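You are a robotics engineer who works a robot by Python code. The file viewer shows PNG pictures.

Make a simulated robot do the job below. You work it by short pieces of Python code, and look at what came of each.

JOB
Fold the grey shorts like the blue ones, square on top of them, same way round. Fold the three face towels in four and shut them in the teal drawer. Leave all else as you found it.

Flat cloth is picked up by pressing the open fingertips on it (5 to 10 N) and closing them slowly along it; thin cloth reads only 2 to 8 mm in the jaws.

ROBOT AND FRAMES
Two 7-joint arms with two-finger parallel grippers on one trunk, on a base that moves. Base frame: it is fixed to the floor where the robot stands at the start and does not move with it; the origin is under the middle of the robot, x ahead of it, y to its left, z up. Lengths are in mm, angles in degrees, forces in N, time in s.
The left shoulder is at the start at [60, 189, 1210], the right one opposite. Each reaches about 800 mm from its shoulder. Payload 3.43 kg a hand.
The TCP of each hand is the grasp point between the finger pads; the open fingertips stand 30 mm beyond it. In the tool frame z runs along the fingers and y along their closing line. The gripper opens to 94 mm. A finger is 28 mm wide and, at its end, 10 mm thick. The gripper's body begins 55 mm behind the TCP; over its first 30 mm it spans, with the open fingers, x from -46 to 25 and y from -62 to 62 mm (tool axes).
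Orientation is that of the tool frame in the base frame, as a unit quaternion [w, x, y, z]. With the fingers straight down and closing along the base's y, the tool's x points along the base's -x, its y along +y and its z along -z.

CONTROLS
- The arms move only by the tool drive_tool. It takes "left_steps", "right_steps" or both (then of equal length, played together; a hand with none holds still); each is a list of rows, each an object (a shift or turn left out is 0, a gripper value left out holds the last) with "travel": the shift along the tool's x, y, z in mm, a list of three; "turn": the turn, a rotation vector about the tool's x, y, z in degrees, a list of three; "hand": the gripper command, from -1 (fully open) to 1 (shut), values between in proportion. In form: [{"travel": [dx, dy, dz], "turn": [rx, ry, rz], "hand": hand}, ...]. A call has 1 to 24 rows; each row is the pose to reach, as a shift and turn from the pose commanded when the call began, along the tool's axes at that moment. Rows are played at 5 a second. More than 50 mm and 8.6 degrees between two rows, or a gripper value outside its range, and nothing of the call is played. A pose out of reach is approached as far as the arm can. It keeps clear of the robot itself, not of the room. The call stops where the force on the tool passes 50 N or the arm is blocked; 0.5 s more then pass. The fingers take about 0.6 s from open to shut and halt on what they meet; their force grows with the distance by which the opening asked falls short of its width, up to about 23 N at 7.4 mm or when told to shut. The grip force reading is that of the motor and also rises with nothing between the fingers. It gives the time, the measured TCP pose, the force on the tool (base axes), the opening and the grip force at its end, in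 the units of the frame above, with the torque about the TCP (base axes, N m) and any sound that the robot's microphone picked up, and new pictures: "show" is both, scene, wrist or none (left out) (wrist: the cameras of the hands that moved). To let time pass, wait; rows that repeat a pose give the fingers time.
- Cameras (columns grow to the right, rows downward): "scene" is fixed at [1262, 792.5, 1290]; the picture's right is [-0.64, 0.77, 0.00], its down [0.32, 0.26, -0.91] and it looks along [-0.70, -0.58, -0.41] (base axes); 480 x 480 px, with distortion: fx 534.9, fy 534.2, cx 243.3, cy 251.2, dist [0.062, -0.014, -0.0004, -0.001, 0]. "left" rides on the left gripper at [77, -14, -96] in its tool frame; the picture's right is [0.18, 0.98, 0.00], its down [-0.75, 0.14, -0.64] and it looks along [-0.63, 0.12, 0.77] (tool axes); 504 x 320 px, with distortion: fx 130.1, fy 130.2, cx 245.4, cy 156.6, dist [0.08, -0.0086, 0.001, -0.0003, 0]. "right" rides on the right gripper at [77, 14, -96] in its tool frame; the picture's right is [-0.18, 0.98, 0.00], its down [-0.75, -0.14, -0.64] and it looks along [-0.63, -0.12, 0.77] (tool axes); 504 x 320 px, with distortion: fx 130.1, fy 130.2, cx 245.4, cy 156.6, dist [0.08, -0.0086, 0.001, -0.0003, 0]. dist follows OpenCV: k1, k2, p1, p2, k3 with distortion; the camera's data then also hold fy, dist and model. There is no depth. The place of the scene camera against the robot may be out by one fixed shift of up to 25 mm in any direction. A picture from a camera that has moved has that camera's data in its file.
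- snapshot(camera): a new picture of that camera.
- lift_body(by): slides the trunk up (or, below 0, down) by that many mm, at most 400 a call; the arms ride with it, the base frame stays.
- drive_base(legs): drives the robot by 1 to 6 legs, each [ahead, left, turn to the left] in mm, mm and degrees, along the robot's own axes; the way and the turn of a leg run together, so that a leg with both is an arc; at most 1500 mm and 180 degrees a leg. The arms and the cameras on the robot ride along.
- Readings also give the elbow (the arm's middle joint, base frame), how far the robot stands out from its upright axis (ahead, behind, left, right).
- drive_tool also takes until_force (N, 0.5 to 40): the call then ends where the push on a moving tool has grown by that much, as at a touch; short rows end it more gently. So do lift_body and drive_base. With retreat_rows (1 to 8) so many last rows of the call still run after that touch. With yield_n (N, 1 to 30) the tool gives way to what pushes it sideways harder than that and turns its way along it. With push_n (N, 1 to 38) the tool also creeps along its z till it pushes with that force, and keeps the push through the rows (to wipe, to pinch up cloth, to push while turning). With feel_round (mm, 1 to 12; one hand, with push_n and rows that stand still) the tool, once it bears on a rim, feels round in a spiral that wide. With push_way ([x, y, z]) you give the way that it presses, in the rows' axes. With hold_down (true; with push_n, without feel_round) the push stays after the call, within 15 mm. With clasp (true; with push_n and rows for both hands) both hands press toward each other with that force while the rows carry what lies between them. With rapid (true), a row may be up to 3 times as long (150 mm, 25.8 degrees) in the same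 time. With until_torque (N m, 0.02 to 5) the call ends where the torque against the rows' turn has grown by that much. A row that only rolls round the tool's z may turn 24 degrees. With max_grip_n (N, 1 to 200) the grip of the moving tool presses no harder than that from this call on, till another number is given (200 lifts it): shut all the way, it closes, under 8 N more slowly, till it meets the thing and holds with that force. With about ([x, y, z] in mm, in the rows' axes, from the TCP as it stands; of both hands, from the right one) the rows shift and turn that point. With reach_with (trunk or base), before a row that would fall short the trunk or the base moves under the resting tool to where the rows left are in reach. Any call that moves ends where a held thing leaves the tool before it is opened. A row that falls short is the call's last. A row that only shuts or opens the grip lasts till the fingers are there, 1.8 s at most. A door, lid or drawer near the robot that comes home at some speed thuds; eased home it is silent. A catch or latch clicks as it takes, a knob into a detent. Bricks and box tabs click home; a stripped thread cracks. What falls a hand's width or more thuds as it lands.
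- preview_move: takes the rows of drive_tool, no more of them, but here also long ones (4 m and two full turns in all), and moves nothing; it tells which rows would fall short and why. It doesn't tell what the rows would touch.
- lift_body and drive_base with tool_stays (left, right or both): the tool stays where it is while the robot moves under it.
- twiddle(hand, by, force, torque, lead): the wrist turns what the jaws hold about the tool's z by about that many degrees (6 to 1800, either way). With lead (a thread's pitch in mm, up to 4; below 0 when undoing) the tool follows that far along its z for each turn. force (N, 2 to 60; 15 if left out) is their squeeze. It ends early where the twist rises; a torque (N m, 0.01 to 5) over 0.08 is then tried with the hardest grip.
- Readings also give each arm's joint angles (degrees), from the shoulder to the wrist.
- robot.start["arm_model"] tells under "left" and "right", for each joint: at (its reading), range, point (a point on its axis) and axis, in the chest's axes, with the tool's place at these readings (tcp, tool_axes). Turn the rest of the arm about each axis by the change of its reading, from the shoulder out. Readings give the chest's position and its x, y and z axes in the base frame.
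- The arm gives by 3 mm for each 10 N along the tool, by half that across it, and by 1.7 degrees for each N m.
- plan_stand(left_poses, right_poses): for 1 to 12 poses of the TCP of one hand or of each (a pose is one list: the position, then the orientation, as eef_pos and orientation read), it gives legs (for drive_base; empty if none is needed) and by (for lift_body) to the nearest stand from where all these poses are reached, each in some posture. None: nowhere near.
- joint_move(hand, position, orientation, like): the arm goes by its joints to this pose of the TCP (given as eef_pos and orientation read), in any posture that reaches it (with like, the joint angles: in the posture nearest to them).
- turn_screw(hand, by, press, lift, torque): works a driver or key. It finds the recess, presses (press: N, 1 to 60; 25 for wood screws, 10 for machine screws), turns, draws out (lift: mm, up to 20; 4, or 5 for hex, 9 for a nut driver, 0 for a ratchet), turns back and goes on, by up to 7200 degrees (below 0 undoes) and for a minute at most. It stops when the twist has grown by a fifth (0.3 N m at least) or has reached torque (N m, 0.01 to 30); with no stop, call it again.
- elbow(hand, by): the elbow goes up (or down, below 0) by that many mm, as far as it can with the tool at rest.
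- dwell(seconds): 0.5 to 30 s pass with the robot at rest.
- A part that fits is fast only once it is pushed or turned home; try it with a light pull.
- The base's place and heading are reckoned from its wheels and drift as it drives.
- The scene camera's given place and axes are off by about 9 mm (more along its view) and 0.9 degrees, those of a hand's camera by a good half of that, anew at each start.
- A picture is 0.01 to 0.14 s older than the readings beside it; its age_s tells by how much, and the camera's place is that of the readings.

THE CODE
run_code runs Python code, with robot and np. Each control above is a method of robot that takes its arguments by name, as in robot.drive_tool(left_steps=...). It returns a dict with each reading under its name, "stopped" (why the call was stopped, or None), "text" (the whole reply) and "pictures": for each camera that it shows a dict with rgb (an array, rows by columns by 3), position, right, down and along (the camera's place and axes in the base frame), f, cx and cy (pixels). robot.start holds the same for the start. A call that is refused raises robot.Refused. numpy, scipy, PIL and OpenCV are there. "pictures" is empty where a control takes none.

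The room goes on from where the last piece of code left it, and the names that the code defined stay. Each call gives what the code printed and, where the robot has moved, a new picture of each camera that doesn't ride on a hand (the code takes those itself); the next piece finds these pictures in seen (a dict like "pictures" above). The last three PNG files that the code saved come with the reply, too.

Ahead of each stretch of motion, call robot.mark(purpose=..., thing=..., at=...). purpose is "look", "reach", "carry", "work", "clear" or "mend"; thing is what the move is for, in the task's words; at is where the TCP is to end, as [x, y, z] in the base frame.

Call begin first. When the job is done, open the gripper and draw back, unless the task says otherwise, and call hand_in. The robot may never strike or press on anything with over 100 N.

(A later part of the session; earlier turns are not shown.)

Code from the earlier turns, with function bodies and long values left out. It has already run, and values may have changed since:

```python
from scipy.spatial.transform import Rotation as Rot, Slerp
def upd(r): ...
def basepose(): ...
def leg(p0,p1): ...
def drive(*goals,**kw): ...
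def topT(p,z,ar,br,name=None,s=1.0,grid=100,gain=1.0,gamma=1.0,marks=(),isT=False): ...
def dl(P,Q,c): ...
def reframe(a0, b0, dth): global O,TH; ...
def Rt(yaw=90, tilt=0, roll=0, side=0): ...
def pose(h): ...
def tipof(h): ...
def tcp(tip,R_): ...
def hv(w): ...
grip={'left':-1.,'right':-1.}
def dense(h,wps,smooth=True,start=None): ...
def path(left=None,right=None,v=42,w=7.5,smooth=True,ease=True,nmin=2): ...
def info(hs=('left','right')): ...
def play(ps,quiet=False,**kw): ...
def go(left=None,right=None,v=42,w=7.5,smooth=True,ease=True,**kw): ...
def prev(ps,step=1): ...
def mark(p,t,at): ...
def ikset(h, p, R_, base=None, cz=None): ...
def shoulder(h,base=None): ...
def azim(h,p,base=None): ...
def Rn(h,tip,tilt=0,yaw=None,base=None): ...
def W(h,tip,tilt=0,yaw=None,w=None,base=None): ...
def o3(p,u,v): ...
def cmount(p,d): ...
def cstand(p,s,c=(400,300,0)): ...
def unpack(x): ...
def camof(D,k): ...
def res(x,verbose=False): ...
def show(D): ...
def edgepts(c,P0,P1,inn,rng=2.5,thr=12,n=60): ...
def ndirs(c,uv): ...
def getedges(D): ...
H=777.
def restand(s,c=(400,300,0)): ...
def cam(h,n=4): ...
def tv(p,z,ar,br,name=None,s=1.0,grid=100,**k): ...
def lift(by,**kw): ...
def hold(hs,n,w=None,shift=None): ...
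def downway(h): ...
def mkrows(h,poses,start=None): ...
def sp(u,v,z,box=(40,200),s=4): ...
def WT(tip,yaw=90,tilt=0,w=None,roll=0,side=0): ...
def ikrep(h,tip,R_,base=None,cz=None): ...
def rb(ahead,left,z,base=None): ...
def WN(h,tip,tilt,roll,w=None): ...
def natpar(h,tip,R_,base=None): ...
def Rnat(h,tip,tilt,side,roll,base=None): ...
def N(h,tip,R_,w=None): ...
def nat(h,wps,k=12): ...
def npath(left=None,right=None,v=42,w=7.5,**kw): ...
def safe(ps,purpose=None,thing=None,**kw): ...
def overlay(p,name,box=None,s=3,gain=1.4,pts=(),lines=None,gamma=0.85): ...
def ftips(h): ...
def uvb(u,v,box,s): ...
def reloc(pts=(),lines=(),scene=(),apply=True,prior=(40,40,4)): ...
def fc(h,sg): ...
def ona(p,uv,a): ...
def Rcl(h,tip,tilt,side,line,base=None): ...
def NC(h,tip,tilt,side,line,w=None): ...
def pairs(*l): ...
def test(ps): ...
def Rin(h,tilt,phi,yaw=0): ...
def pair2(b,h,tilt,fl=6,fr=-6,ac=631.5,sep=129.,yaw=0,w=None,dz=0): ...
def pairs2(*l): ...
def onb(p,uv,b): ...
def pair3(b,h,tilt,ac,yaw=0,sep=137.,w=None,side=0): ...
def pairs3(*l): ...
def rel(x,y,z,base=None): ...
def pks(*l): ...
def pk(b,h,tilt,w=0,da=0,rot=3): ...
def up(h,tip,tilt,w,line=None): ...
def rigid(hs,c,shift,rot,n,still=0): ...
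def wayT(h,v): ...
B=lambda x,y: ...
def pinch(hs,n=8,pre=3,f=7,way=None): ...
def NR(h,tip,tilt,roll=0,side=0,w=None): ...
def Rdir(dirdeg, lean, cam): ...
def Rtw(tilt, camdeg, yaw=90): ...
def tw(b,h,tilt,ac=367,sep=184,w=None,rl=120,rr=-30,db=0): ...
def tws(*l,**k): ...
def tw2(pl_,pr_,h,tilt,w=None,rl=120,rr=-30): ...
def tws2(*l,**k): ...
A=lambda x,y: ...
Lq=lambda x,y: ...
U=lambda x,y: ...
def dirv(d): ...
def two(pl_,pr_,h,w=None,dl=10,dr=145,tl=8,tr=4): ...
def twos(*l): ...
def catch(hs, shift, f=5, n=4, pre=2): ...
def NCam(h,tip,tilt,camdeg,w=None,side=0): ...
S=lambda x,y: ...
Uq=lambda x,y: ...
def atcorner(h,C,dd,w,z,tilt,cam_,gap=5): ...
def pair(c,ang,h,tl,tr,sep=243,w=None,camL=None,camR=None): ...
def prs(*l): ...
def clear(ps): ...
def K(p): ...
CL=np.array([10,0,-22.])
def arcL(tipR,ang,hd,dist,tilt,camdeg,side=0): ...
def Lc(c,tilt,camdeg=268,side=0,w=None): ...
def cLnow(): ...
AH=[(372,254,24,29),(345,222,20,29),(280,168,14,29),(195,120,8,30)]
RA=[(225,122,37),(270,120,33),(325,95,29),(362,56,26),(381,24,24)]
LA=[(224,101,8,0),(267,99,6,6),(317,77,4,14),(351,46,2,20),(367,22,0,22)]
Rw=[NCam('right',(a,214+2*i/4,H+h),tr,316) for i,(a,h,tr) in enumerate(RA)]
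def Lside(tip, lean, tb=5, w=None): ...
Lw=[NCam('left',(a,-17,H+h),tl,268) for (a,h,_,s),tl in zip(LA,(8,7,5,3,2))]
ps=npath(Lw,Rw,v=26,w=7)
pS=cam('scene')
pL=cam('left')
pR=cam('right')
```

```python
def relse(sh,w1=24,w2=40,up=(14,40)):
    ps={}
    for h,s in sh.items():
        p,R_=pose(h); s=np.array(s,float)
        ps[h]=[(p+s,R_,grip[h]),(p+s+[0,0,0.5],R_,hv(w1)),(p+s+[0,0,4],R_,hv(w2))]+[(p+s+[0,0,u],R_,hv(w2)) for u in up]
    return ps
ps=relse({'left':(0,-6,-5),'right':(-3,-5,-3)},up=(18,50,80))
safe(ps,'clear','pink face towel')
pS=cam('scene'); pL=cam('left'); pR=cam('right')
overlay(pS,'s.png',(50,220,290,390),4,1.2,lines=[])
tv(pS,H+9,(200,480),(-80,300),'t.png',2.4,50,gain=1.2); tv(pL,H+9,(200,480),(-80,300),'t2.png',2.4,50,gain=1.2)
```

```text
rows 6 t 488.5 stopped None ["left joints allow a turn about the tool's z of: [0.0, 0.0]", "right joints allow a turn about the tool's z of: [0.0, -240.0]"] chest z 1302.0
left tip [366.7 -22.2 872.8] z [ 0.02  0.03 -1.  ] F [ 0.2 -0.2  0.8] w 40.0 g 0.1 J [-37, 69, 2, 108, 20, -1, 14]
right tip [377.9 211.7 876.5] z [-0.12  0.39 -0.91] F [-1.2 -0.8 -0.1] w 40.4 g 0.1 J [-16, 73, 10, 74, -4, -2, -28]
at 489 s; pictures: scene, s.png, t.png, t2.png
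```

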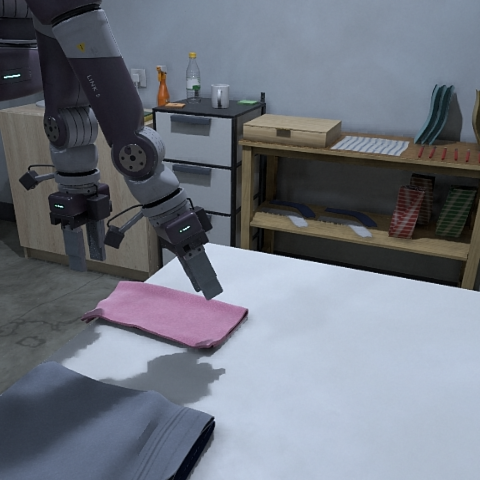

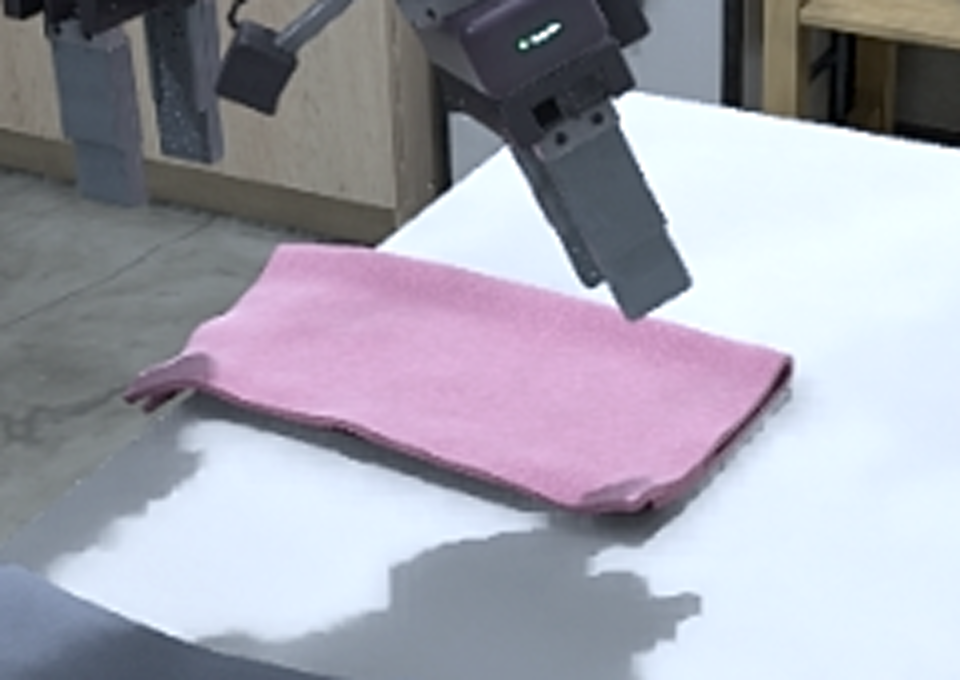

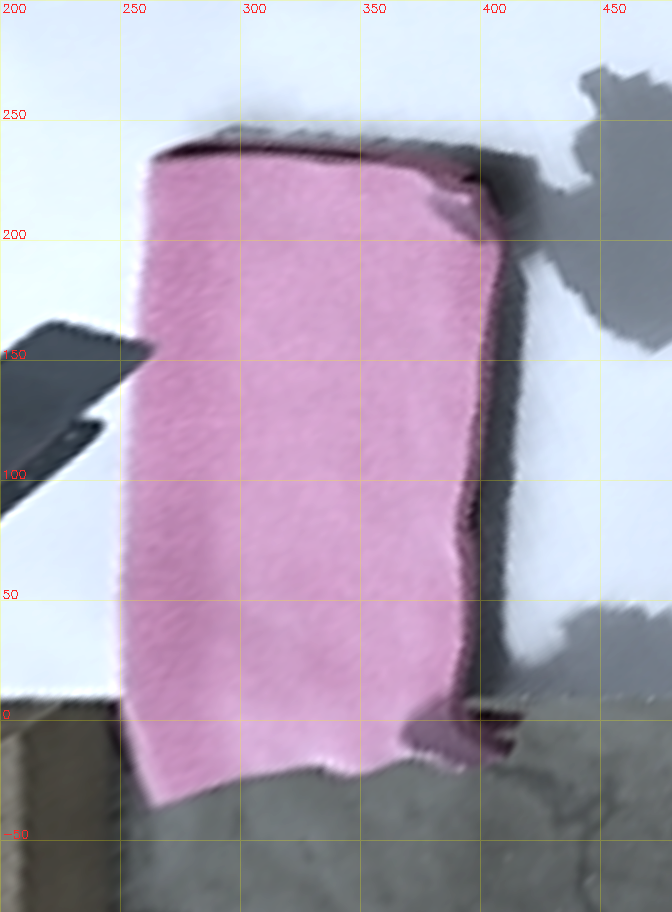

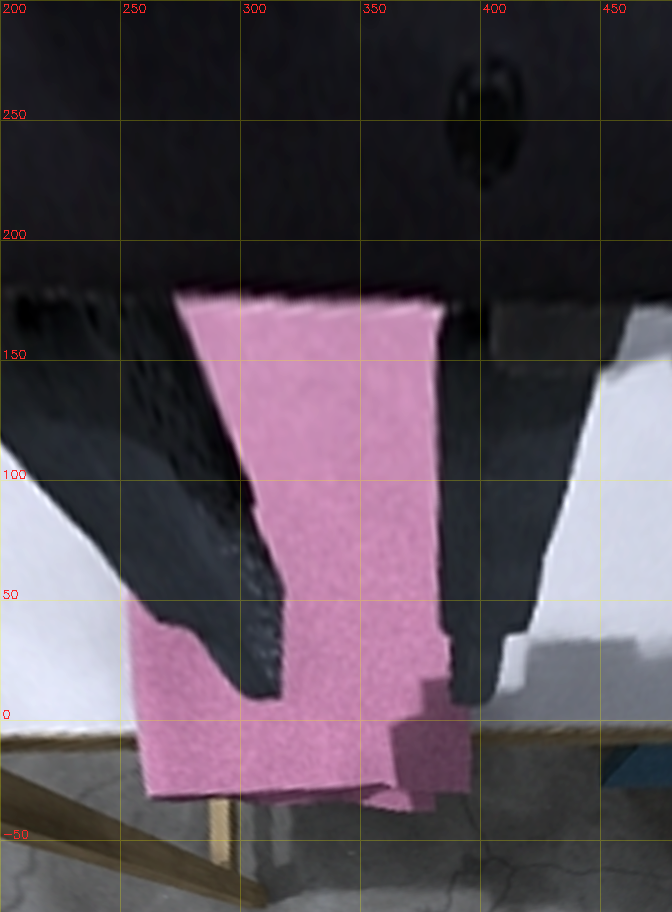

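```python
def clampR(tilt,cam_=1,yaw=90): return Rt(yaw,tilt,90*cam_)
for c_ in (1,-1):
    print('cam side',clampR(55,c_).apply([1,0,0]).round(2))
    for tip,tl in [((327,-8,H+8),55),((327,-60,H+45),55),((300,30,H+150),35),((200,10,H+255),28),((90,-25,H+225),25),((90,60,H+175),10),((90,150,H+115),0),((90,60,H+95),8),((90,-8,H+25),15)]:
        print(tip,tl,ikrep('left',np.array(tip,float),clampR(tl,c_)))
```

```text
cam side [-1. -0. -0.]
(327, -8, 785.0) 55 j1 -58 j2 74..118 j5 -55..-47 j6 -71..-58 j7 67..84
(327, -60, 822.0) 55 j1 -72 j2 58..114 j5 -68..-56 j6 -70..-57 j7 56..83
(300, 30, 927.0) 35 j1 -36 j2 12..81 j5 -46..-25 j6 -52..-28 j7 76..101
(200, 10, 1032.0) 28 j1 -13 j2 -18..39 j5 -28..-9 j6 -40..-13 j7 86..105
(90, -25, 1002.0) 25 j1 18 j2 -18..45 j5 11..30 j6 -46..-15 j7 77..99
(90, 60, 952.0) 10 j1 10 j2 6..69 j5 -72..87 j6 -7..21 j7 14..172
(90, 150, 892.0) 0 j1 8 j2 52..87 j5 -0..0 j6 25..42 j7 98..98
(90, 60, 872.0) 8 j1 10 j2 28..82 j5 -89..60 j6 -9..17 j7 -171..157
(90, -8, 802.0) 15 j1 14 j2 39..98 j5 6..18 j6 -37..-12 j7 86..99
cam side [ 1. -0. -0.]
(327, -8, 785.0) 55 j1 -58 j2 74..118 j5 -55..-47 j6 -71..-58 j7 -113..-96
(327, -60, 822.0) 55 j1 -72 j2 58..114 j5 -68..-56 j6 -70..-57 j7 -124..-97
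(300, 30, 927.0) 35 j1 -36 j2 12..81 j5 -46..-25 j6 -52..-28 j7 -104..-79
(200, 10, 1032.0) 28 j1 -13 j2 -18..39 j5 -28..-9 j6 -40..-13 j7 -94..-75
(90, -25, 1002.0) 25 j1 18 j2 -18..45 j5 11..30 j6 -46..-15 j7 -103..-81
(90, 60, 952.0) 10 j1 10 j2 6..69 j5 -72..87 j6 -7..21 j7 -166..-8
(90, 150, 892.0) 0 j1 8 j2 52..87 j5 -0..0 j6 25..42 j7 -82..-82
(90, 60, 872.0) 8 j1 10 j2 28..82 j5 -89..60 j6 -9..17 j7 -140..9
(90, -8, 802.0) 15 j1 14 j2 39..98 j5 6..18 j6 -37..-12 j7 -94..-81
at 489 s; pictures: none, as the robot has not moved
```

```python
Rc=clampR(55,1); zc=Rc.apply([0,0,1]); tc=np.array([327,-8,H+9.])
Lw=[NCam('left',(345,-50,868),28,225,54,side=8),N('left',tc-zc*52,Rc,62)]
Rw=[NCam('right',(440,180,915),28,300,40),NCam('right',(500,150,950),30,285,40)]
ps=npath(Lw,Rw,v=36,w=8); print(len(ps['left']),round(clear(ps)),test(ps))
print(np.round([min((p+R_.apply([x,y,30]))[2] for x in(-14,14) for y in(-41,41)) for p,R_,g in ps['left']]))
print(np.round([(p+R_.apply([0,0,30]))[1] for p,R_,g in ps['left']]))
```

```text
15 165 left hand would fall short: row 12, 13, 14, 15 (row 12: the arm would meet the robot's body; short by 10.0 mm and 8.0 degrees; the last pose is in reach with the trunk moved by -350.0 mm; with reach_with the robot looks for a plac
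[871. 869. 868. 868. 864. 860. 855. 849. 841. 832. 821. 810. 799. 788.
 782.]
[-25. -31. -36. -41. -45. -48. -50. -50. -50. -50. -50. -51. -51. -51.
 -51.]
at 489 s; pictures: scene
```

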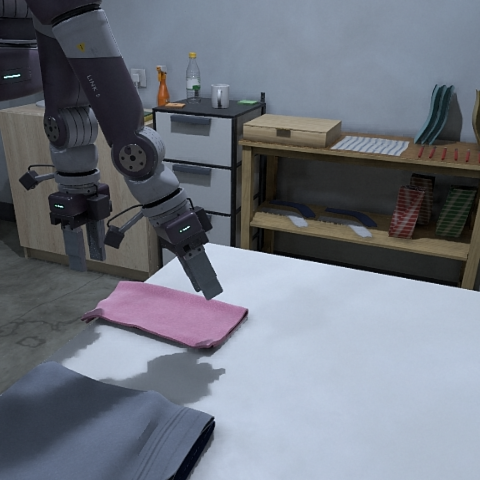

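```python
for tl,back,yaw in [(50,36,90),(46,36,90),(42,36,90),(50,36,82),(46,36,82)]:
    Rc=clampR(tl,1,yaw); zc=Rc.apply([0,0,1])
    Lw=[NCam('left',(345,-36,862),26,225,54,side=8),N('left',tc-zc*back,Rc,62),N('left',tc,Rc,62)]
    ps=npath(Lw,None,v=36,w=8); print(tl,back,yaw,len(ps['left']),test(ps)[:120])
```

```text
50 36 90 16 left hand would fall short: row 13, 14, 15 (row 13: the arm would meet the robot's body; short by 5.0 mm and 4.0 degrees
46 36 90 15 left hand would fall short: row 14 (row 14: the arm would meet the robot's body; short by 13.0 mm and 2.0 degrees; anoth
42 36 90 15 every row is in reach
50 36 82 16 every row is in reach
46 36 82 16 every row is in reach
at 489 s; pictures: scene
```

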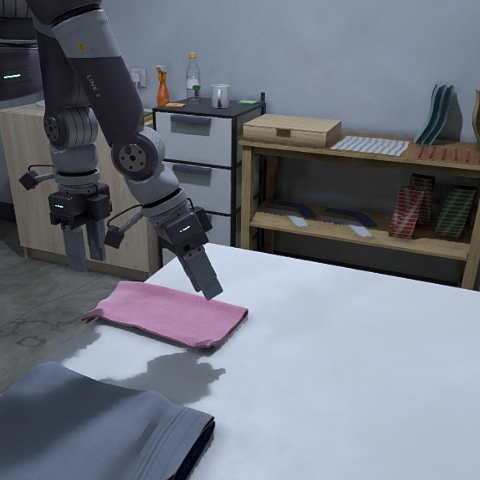

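```python
mark('reach','pink face towel',(327,-40,810))
drive((470,-371,90))
info()
Rc=clampR(55,1); zc=Rc.apply([0,0,1])
Lw=[NCam('left',(410,-48,866),26,225,54),N('left',tc-zc*50,Rc,62)]
Rw=[NCam('right',(560,200,925),26,300,40),NCam('right',(620,190,975),32,280,40)]
ps=npath(Lw,Rw,v=36,w=8); print(len(ps['left']),round(clear(ps)),test(ps))
```

```text
legs [[-5.000e-01 -1.295e+02 -1.000e-01]] stopped None base [ 474.6 -372.2   90.3]
left tip [499.1 -22.9 872.8] z [ 0.02  0.03 -1.  ] F [ 0.1 -0.2  1.5] w 40.0 g 0.0 J [-37, 69, 2, 108, 20, -1, 14]
right tip [510.4 211.5 876.9] z [-0.12  0.39 -0.91] F [-1.2 -0.2  0.3] w 40.4 g 0.0 J [-16, 73, 10, 74, -4, -2, -28]
15 168 every row is in reach
at 490 s; pictures: scene
```

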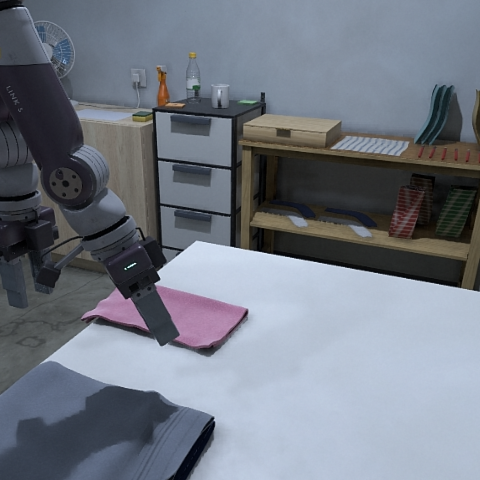

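```python
safe(ps,'reach','pink face towel')
pS=cam('scene'); pL=cam('left'); pR=cam('right')
overlay(pS,'s.png',(20,220,280,390),4,1.2,pts=ftips('left'))
overlay(pL,'l.png',None,2,1.2,pts=[(257,-33,H+5),(397,-33,H+5),tc]); overlay(pR,'r.png',None,2,1.2)
```

```text
rows 15 t 493.8 stopped None ["left joints allow a turn about the tool's z of: [100.0, -240.0]", "right joints allow a turn about the tool's z of: [180.0, -160.0]"] chest z 1298.4
left tip [325.6 -49.1 815.5] z [ 0.    0.82 -0.57] F [-0.5  0.3  0.8] w 61.0 g 0.0 J [-29, 85, 52, 86, 23, -94, -71]
right tip [618.8 189.1 975.4] z [-0.05  0.53 -0.85] F [-2.1 -0.7  0.2] w 40.4 g 0.1 J [-5, 50, 18, 100, 0, -19, -6]
at 494 s; pictures: scene, s.png, l.png, r.png
```

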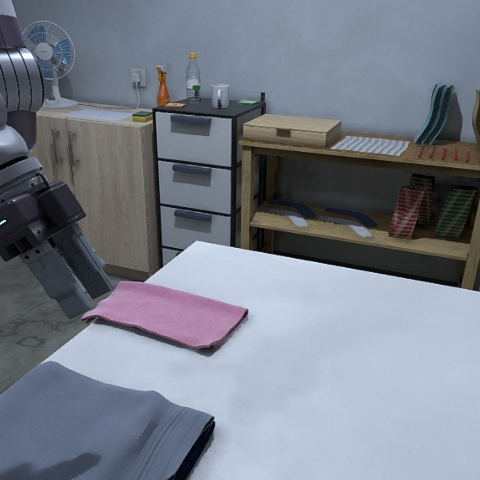

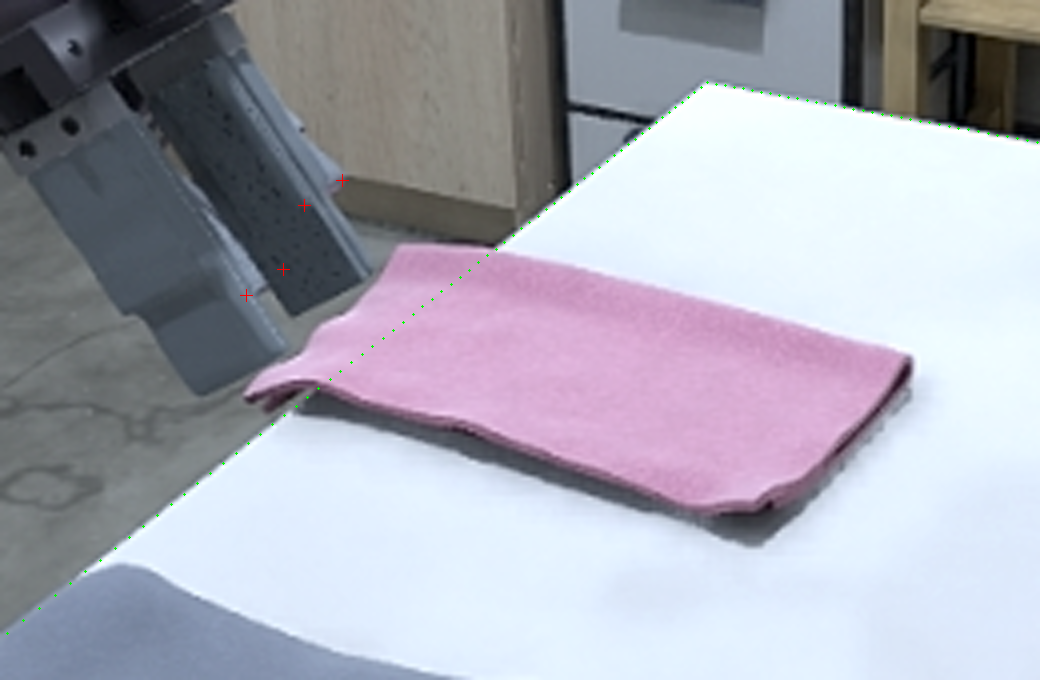

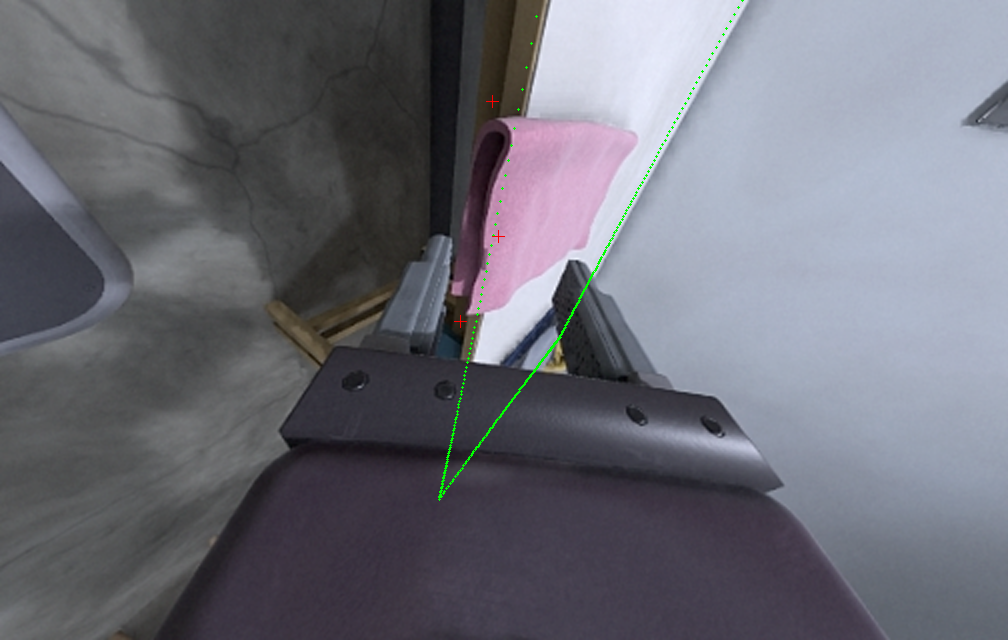

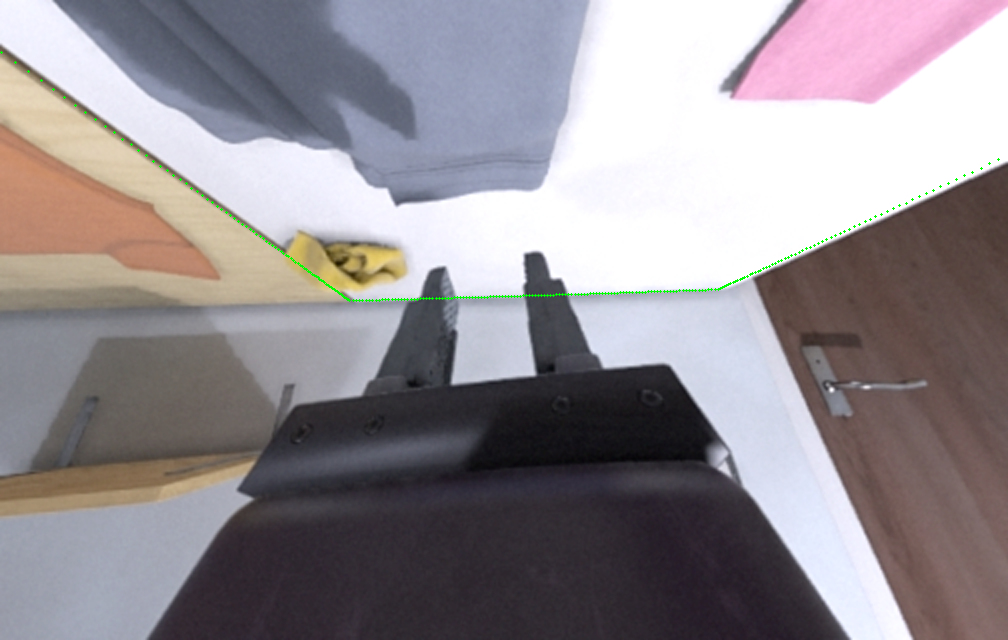

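```python
bL=(190,40,330,190)
p_,R_=pose('left')
low=[p_+R_.apply([0,y,30+k]) for k in (0,15,30,45) for y in (-30.5,30.5)]
overlay(pL,'l.png',bL,7,1.2,pts=low)
overlay(pR,'r.png',(130,100,220,160),10,1.1,lines=[])
```

```text
at 494 s; pictures: l.png, r.png
```

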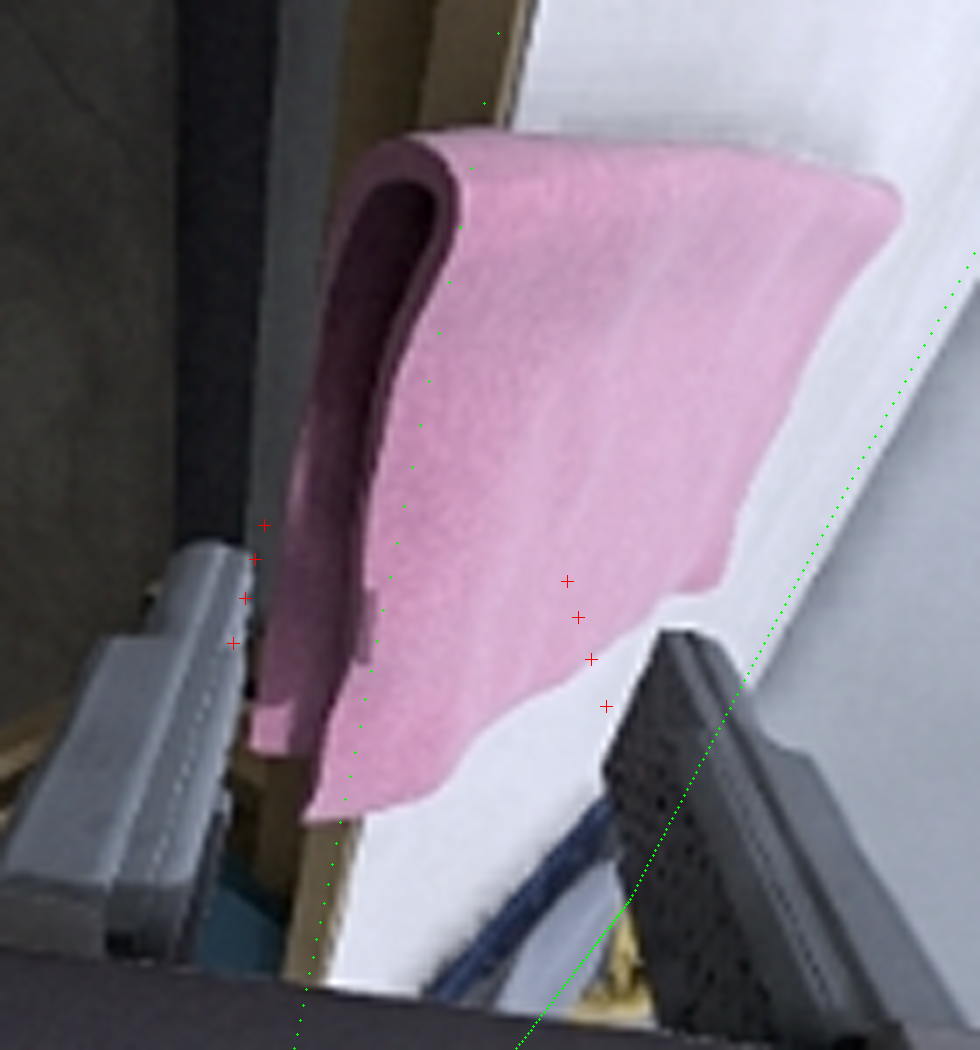

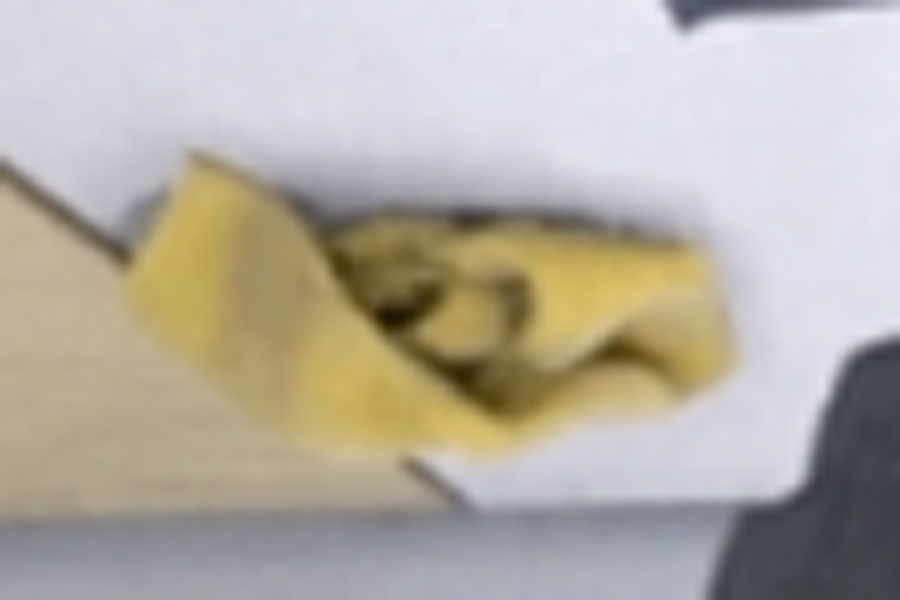

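```python
p_,R_=pose('left'); t0=tipof('left'); tg=np.array([327,-4,H+11.]); yv=R_.apply([0,1,0])
rows=[(t0+(tg-t0)*0.25-yv*5,70),(t0+(tg-t0)*0.65-yv*6,70),(tg-yv*4,64),(tg-yv*1,44),(tg,26),(tg+[0,0,0.3],12),(tg+[0,0,0.6],0)]
ps={'left':[(tcp(t,R_),R_,hv(w)) for t,w in rows]}
safe(ps,'reach','pink face towel')
pL=cam('left'); overlay(pL,'l.png',(190,60,330,210),6,1.2)
```

```text
rows 7 t 496.3 stopped None ["left joints allow a turn about the tool's z of: [90.0, -250.0]"] chest z 1298.4
left tip [327.   -4.1 787.7] z [ 0.    0.82 -0.58] F [0.2 0.4 1.1] w 9.1 g 22.9 J [-20, 88, 47, 79, 16, -88, -79]
at 496 s; pictures: scene, l.png
```

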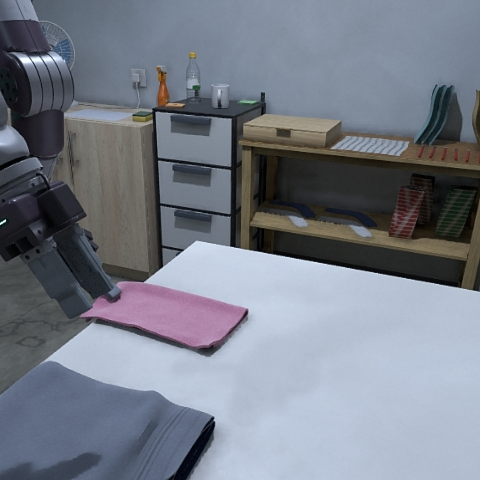

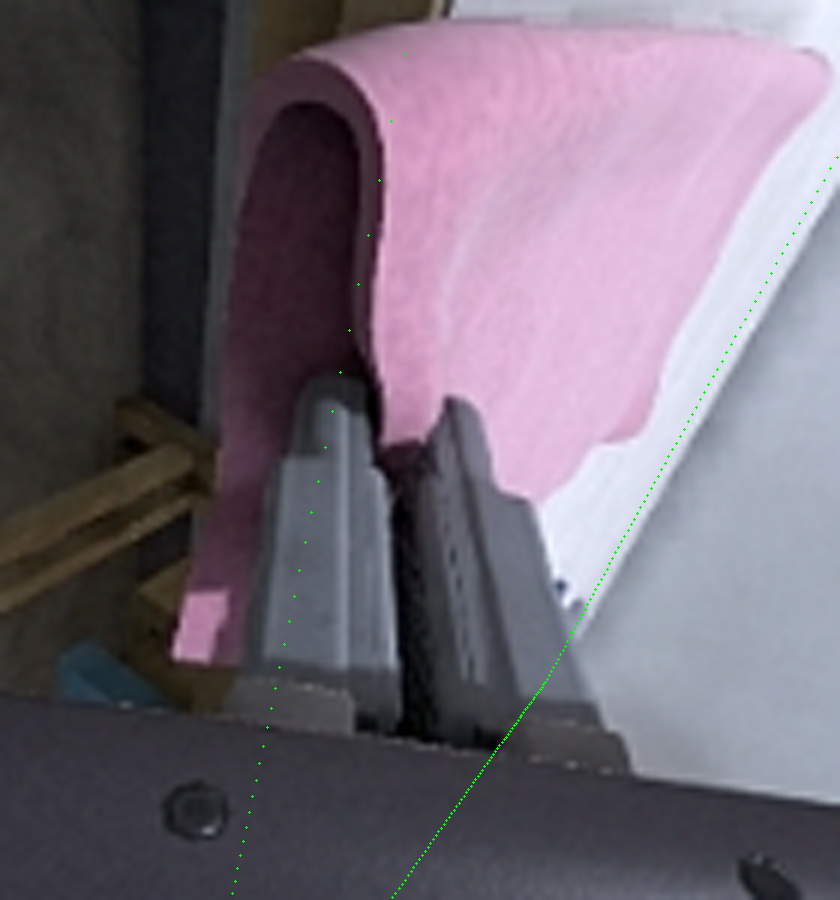

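```python
p_,R_=pose('left'); yv=R_.apply([0,1,0]); print(yv.round(2))
def byLow(a,rows,R_):
    yv=R_.apply([0,1,0]); yv=yv*np.sign(yv[2])
    return [(tcp(np.array([a,b,H+z])+yv*w/2,R_),R_,hv(w)) for b,z,w in rows]
rows=[(-8,6,26),(-26,16,36),(-48,14,50),(-56,-8,62),(-48,-21,66),(-24,-23,66),(-8,-20,62)]
ps={'left':byLow(327,rows,R_)}
safe(ps,'mend','pink face towel')
pL=cam('left'); overlay(pL,'l.png',(170,40,330,210),6,1.2)
```

```text
[0.   0.58 0.82]
rows 7 t 498.5 stopped None ["left joints allow a turn about the tool's z of: [90.0, -250.0]"] chest z 1298.4
left tip [326.5  10.7 782.5] z [ 0.01  0.82 -0.57] F [-0.2 -0.3  1.2] w 62.1 g 0.0 J [-17, 89, 46, 77, 14, -86, -81]
at 498 s; pictures: scene, l.png
```

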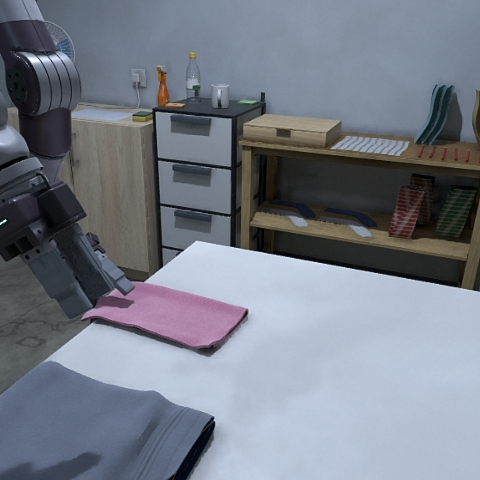

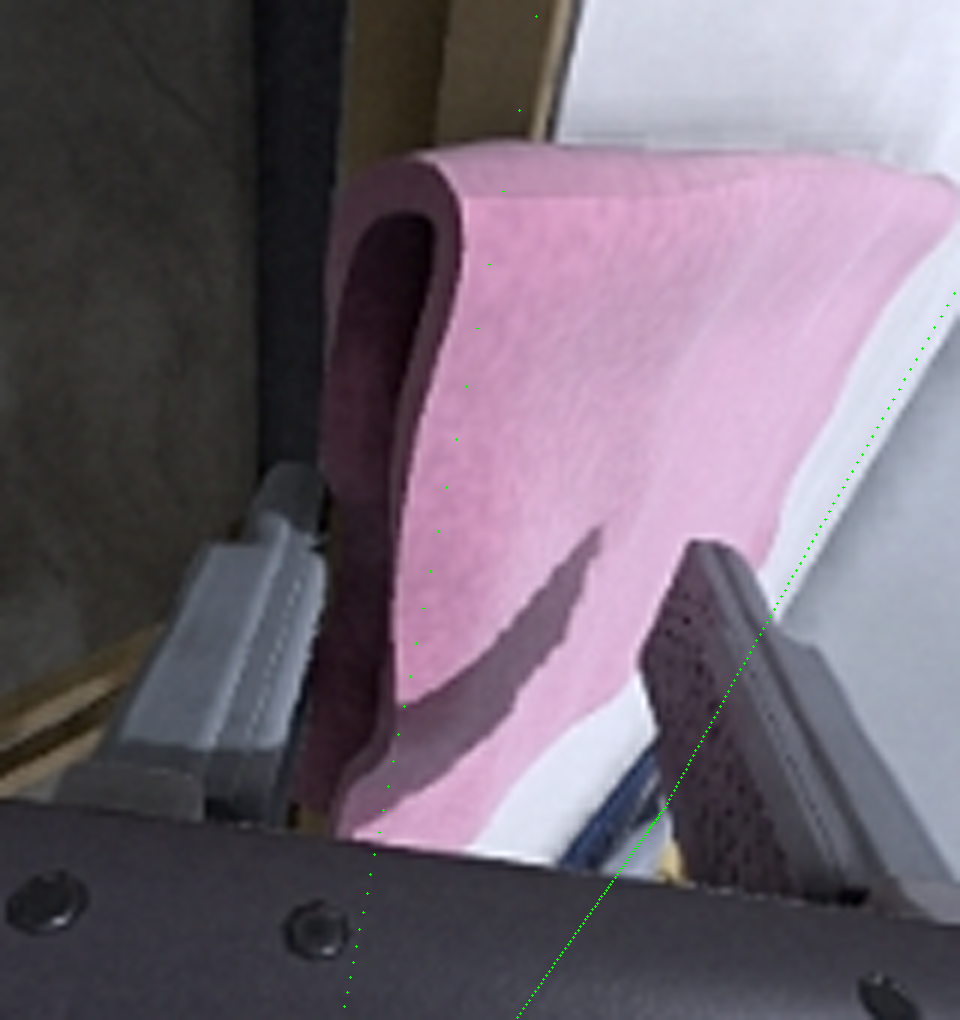

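```python
p_,R_=pose('left')
ps={'left':byLow(327,[(-4,-13,52),(-3,-5,38),(-3,2,24),(-3,7,13),(-2,10,0)],R_)}
safe(ps,'mend','pink face towel')
pL=cam('left'); overlay(pL,'l.png',(170,40,330,210),6,1.2)
```

```text
rows 5 t 499.7 stopped None ["left joints allow a turn about the tool's z of: [90.0, -250.0]"] chest z 1298.4
left tip [327.2  -2.6 787.5] z [ 0.    0.82 -0.58] F [-0.4  0.5  1.4] w 8.6 g 8.5 J [-19, 88, 47, 79, 16, -87, -80]
at 500 s; pictures: scene, l.png
```

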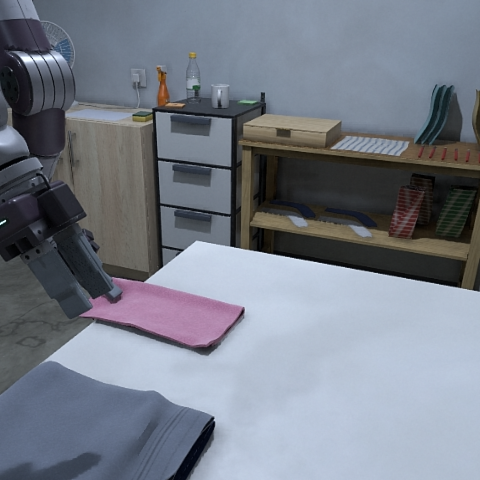

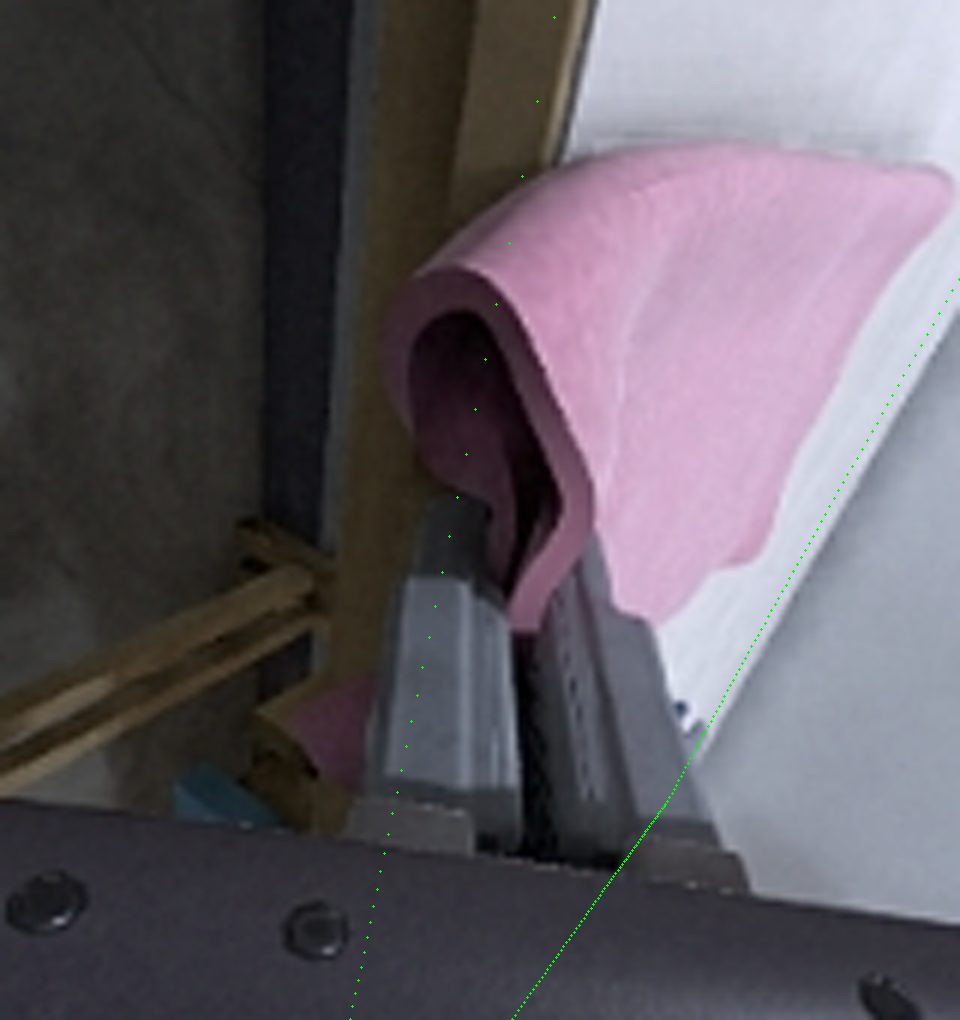

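```python
def CLW(h,l,cam_=1,w=None): return [N(h,np.array([a,b,H+z],float),clampR(tl,cam_),w) for a,b,z,tl in l]
Lw=CLW('left',[(325,8,70,48),(300,30,170,38),(230,22,250,32),(140,-15,262,28),(92,-34,236,27)])
ps=npath(Lw,None,v=34,w=7); print(len(ps['left']),test(ps))
safe(ps,'work','pink face towel')
pS=cam('scene'); pL=cam('left')
overlay(pS,'s.png',(40,90,280,340),4,1.2); overlay(pL,'l.png',None,2,1.2)
```

```text
14 every row is in reach
rows 14 t 503.8 stopped None ["left joints allow a turn about the tool's z of: [140.0, -270.0]"] chest z 1302.0
left tip [  92.4  -34.8 1012.3] z [ 0.    0.46 -0.89] F [-0.1 -0.2  0.5] w 8.4 g 8.1 J [49, 33, 24, 127, -45, -30, -95]
at 504 s; pictures: scene, s.png, l.png
```

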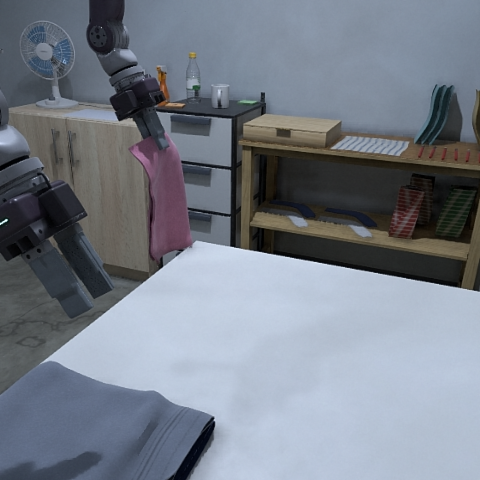

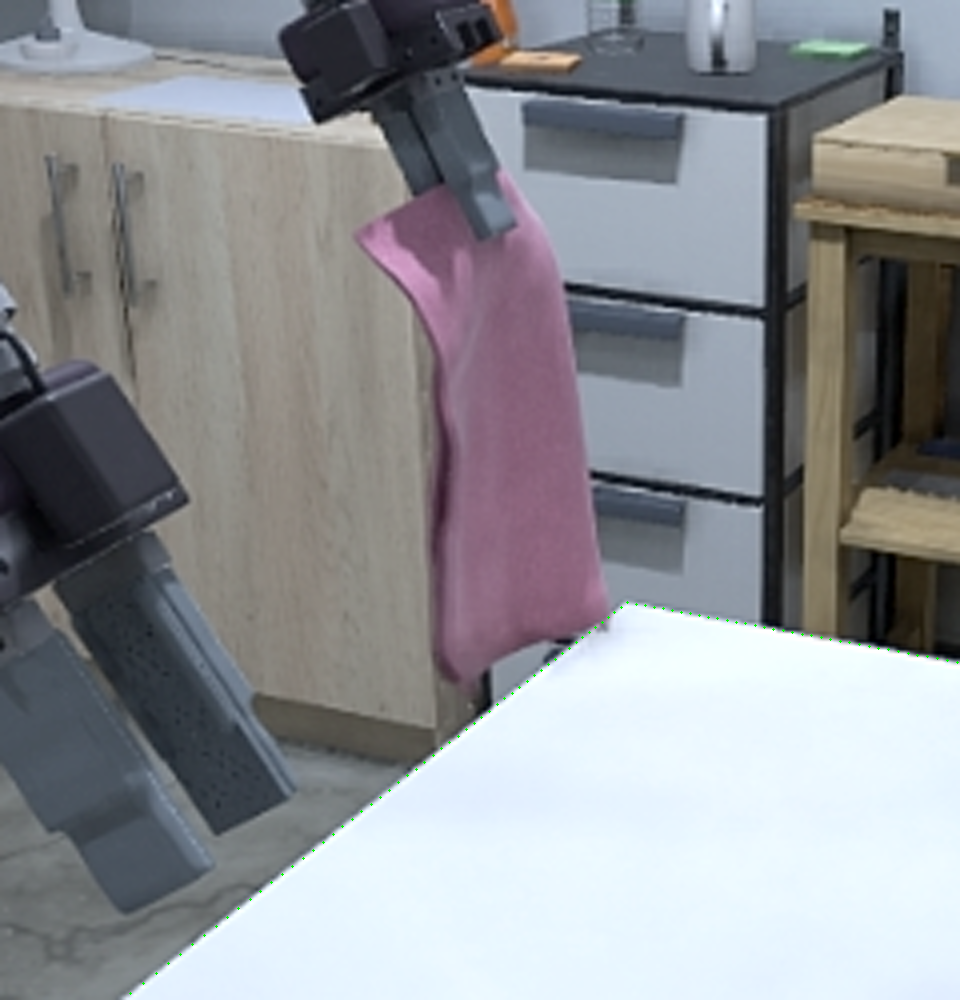

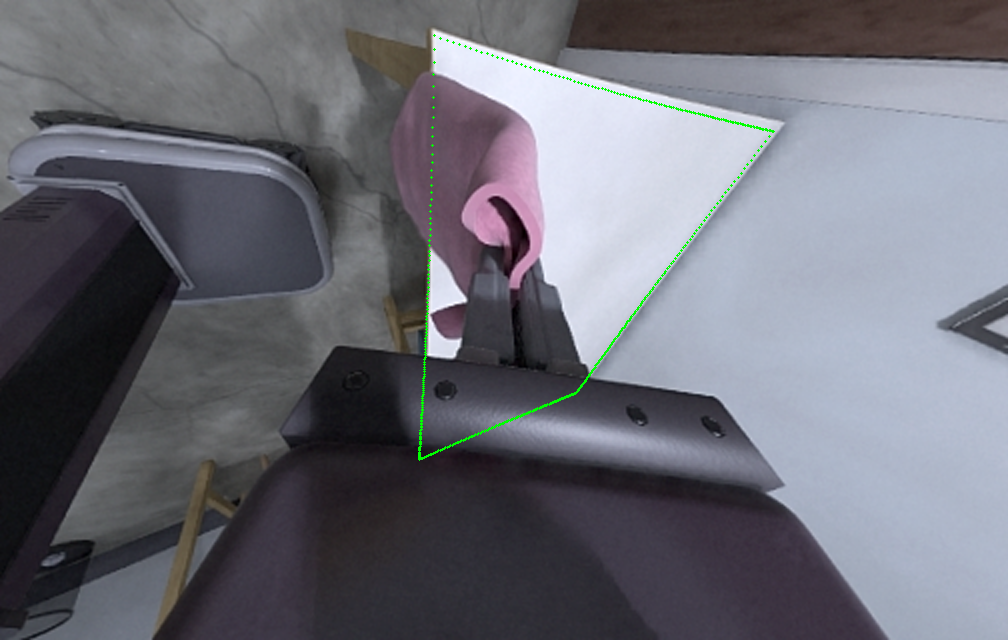

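```python
pS=cam('scene'); pL=cam('left'); bS=(120,120,220,280); bL=(185,10,285,180)
overlay(pS,'s.png',bS,7,1.3); overlay(pL,'l.png',bL,6,1.2)
```

```text
at 505 s; pictures: s.png, l.png
```

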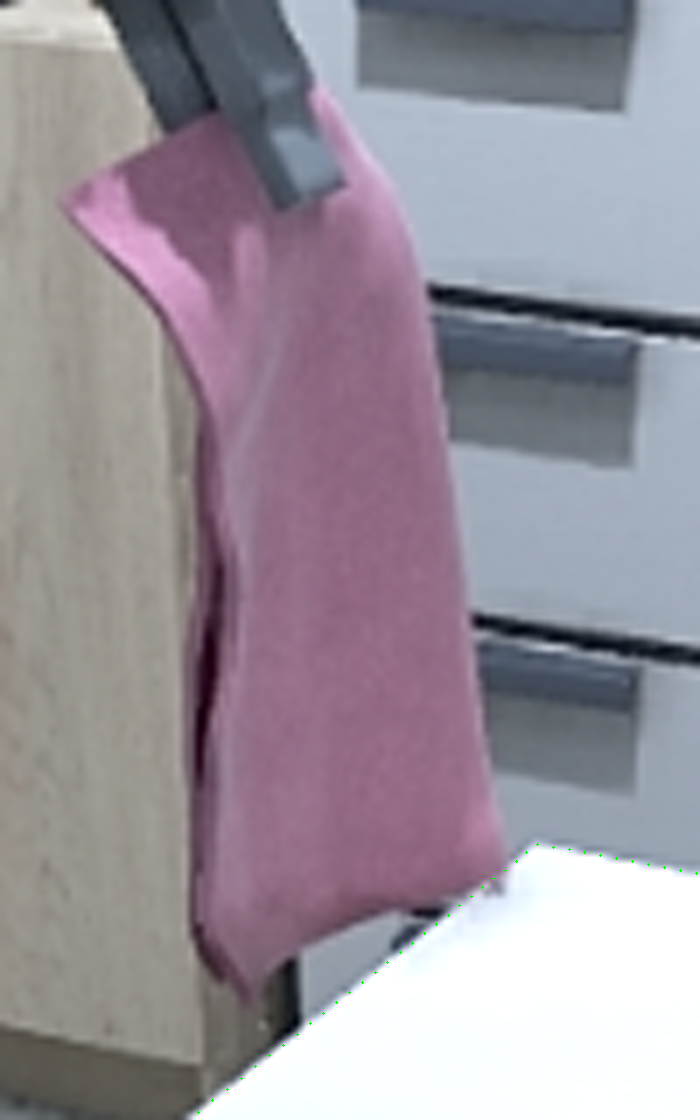

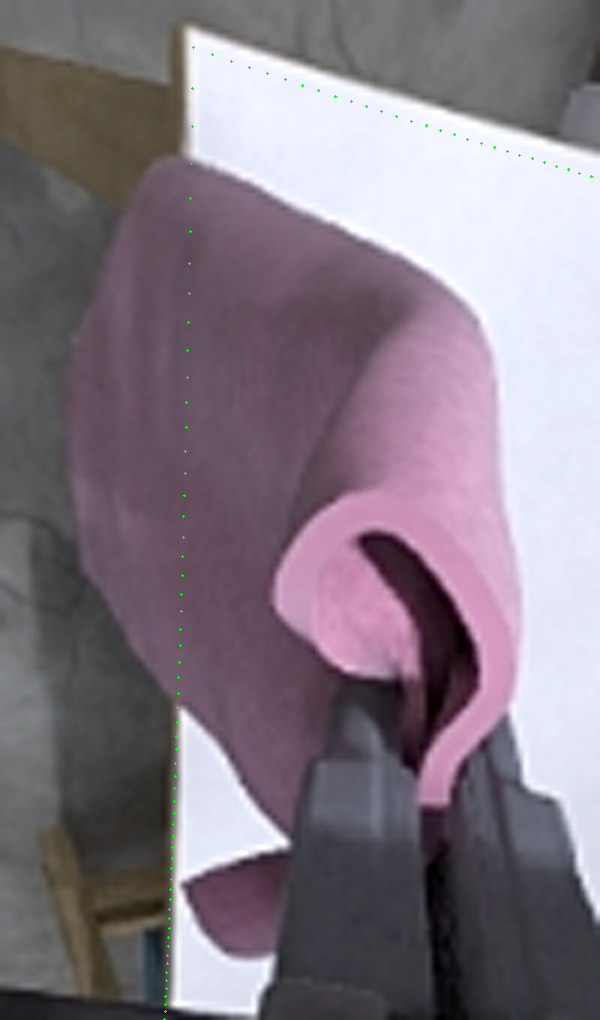

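```python
Lw=CLW('left',[(92,-38,212,27),(92,20,198,27),(92,88,165,30),(92,146,118,33)])
ps=npath(Lw,None,v=26,w=7); print(len(ps['left']),test(ps))
safe(ps,'work','pink face towel')
pS=cam('scene'); pL=cam('left')
overlay(pS,'s.png',(120,150,290,300),6,1.2); overlay(pL,'l.png',(60,0,360,220),3.3,1.2)
tv(pL,H+5,(-30,230),(-80,220),'t.png',3,50,gain=1.2)
```

```text
10 every row is in reach
rows 10 t 507.1 stopped None ["left joints allow a turn about the tool's z of: [170.0, -250.0]"] chest z 1301.8
left tip [ 91.5 145.7 894.8] z [-0.    0.54 -0.84] F [-0.2 -0.5  0.5] w 8.4 g 7.7 J [30, 65, 18, 88, -39, -25, -80]
at 507 s; pictures: scene, s.png, l.png, t.png
```

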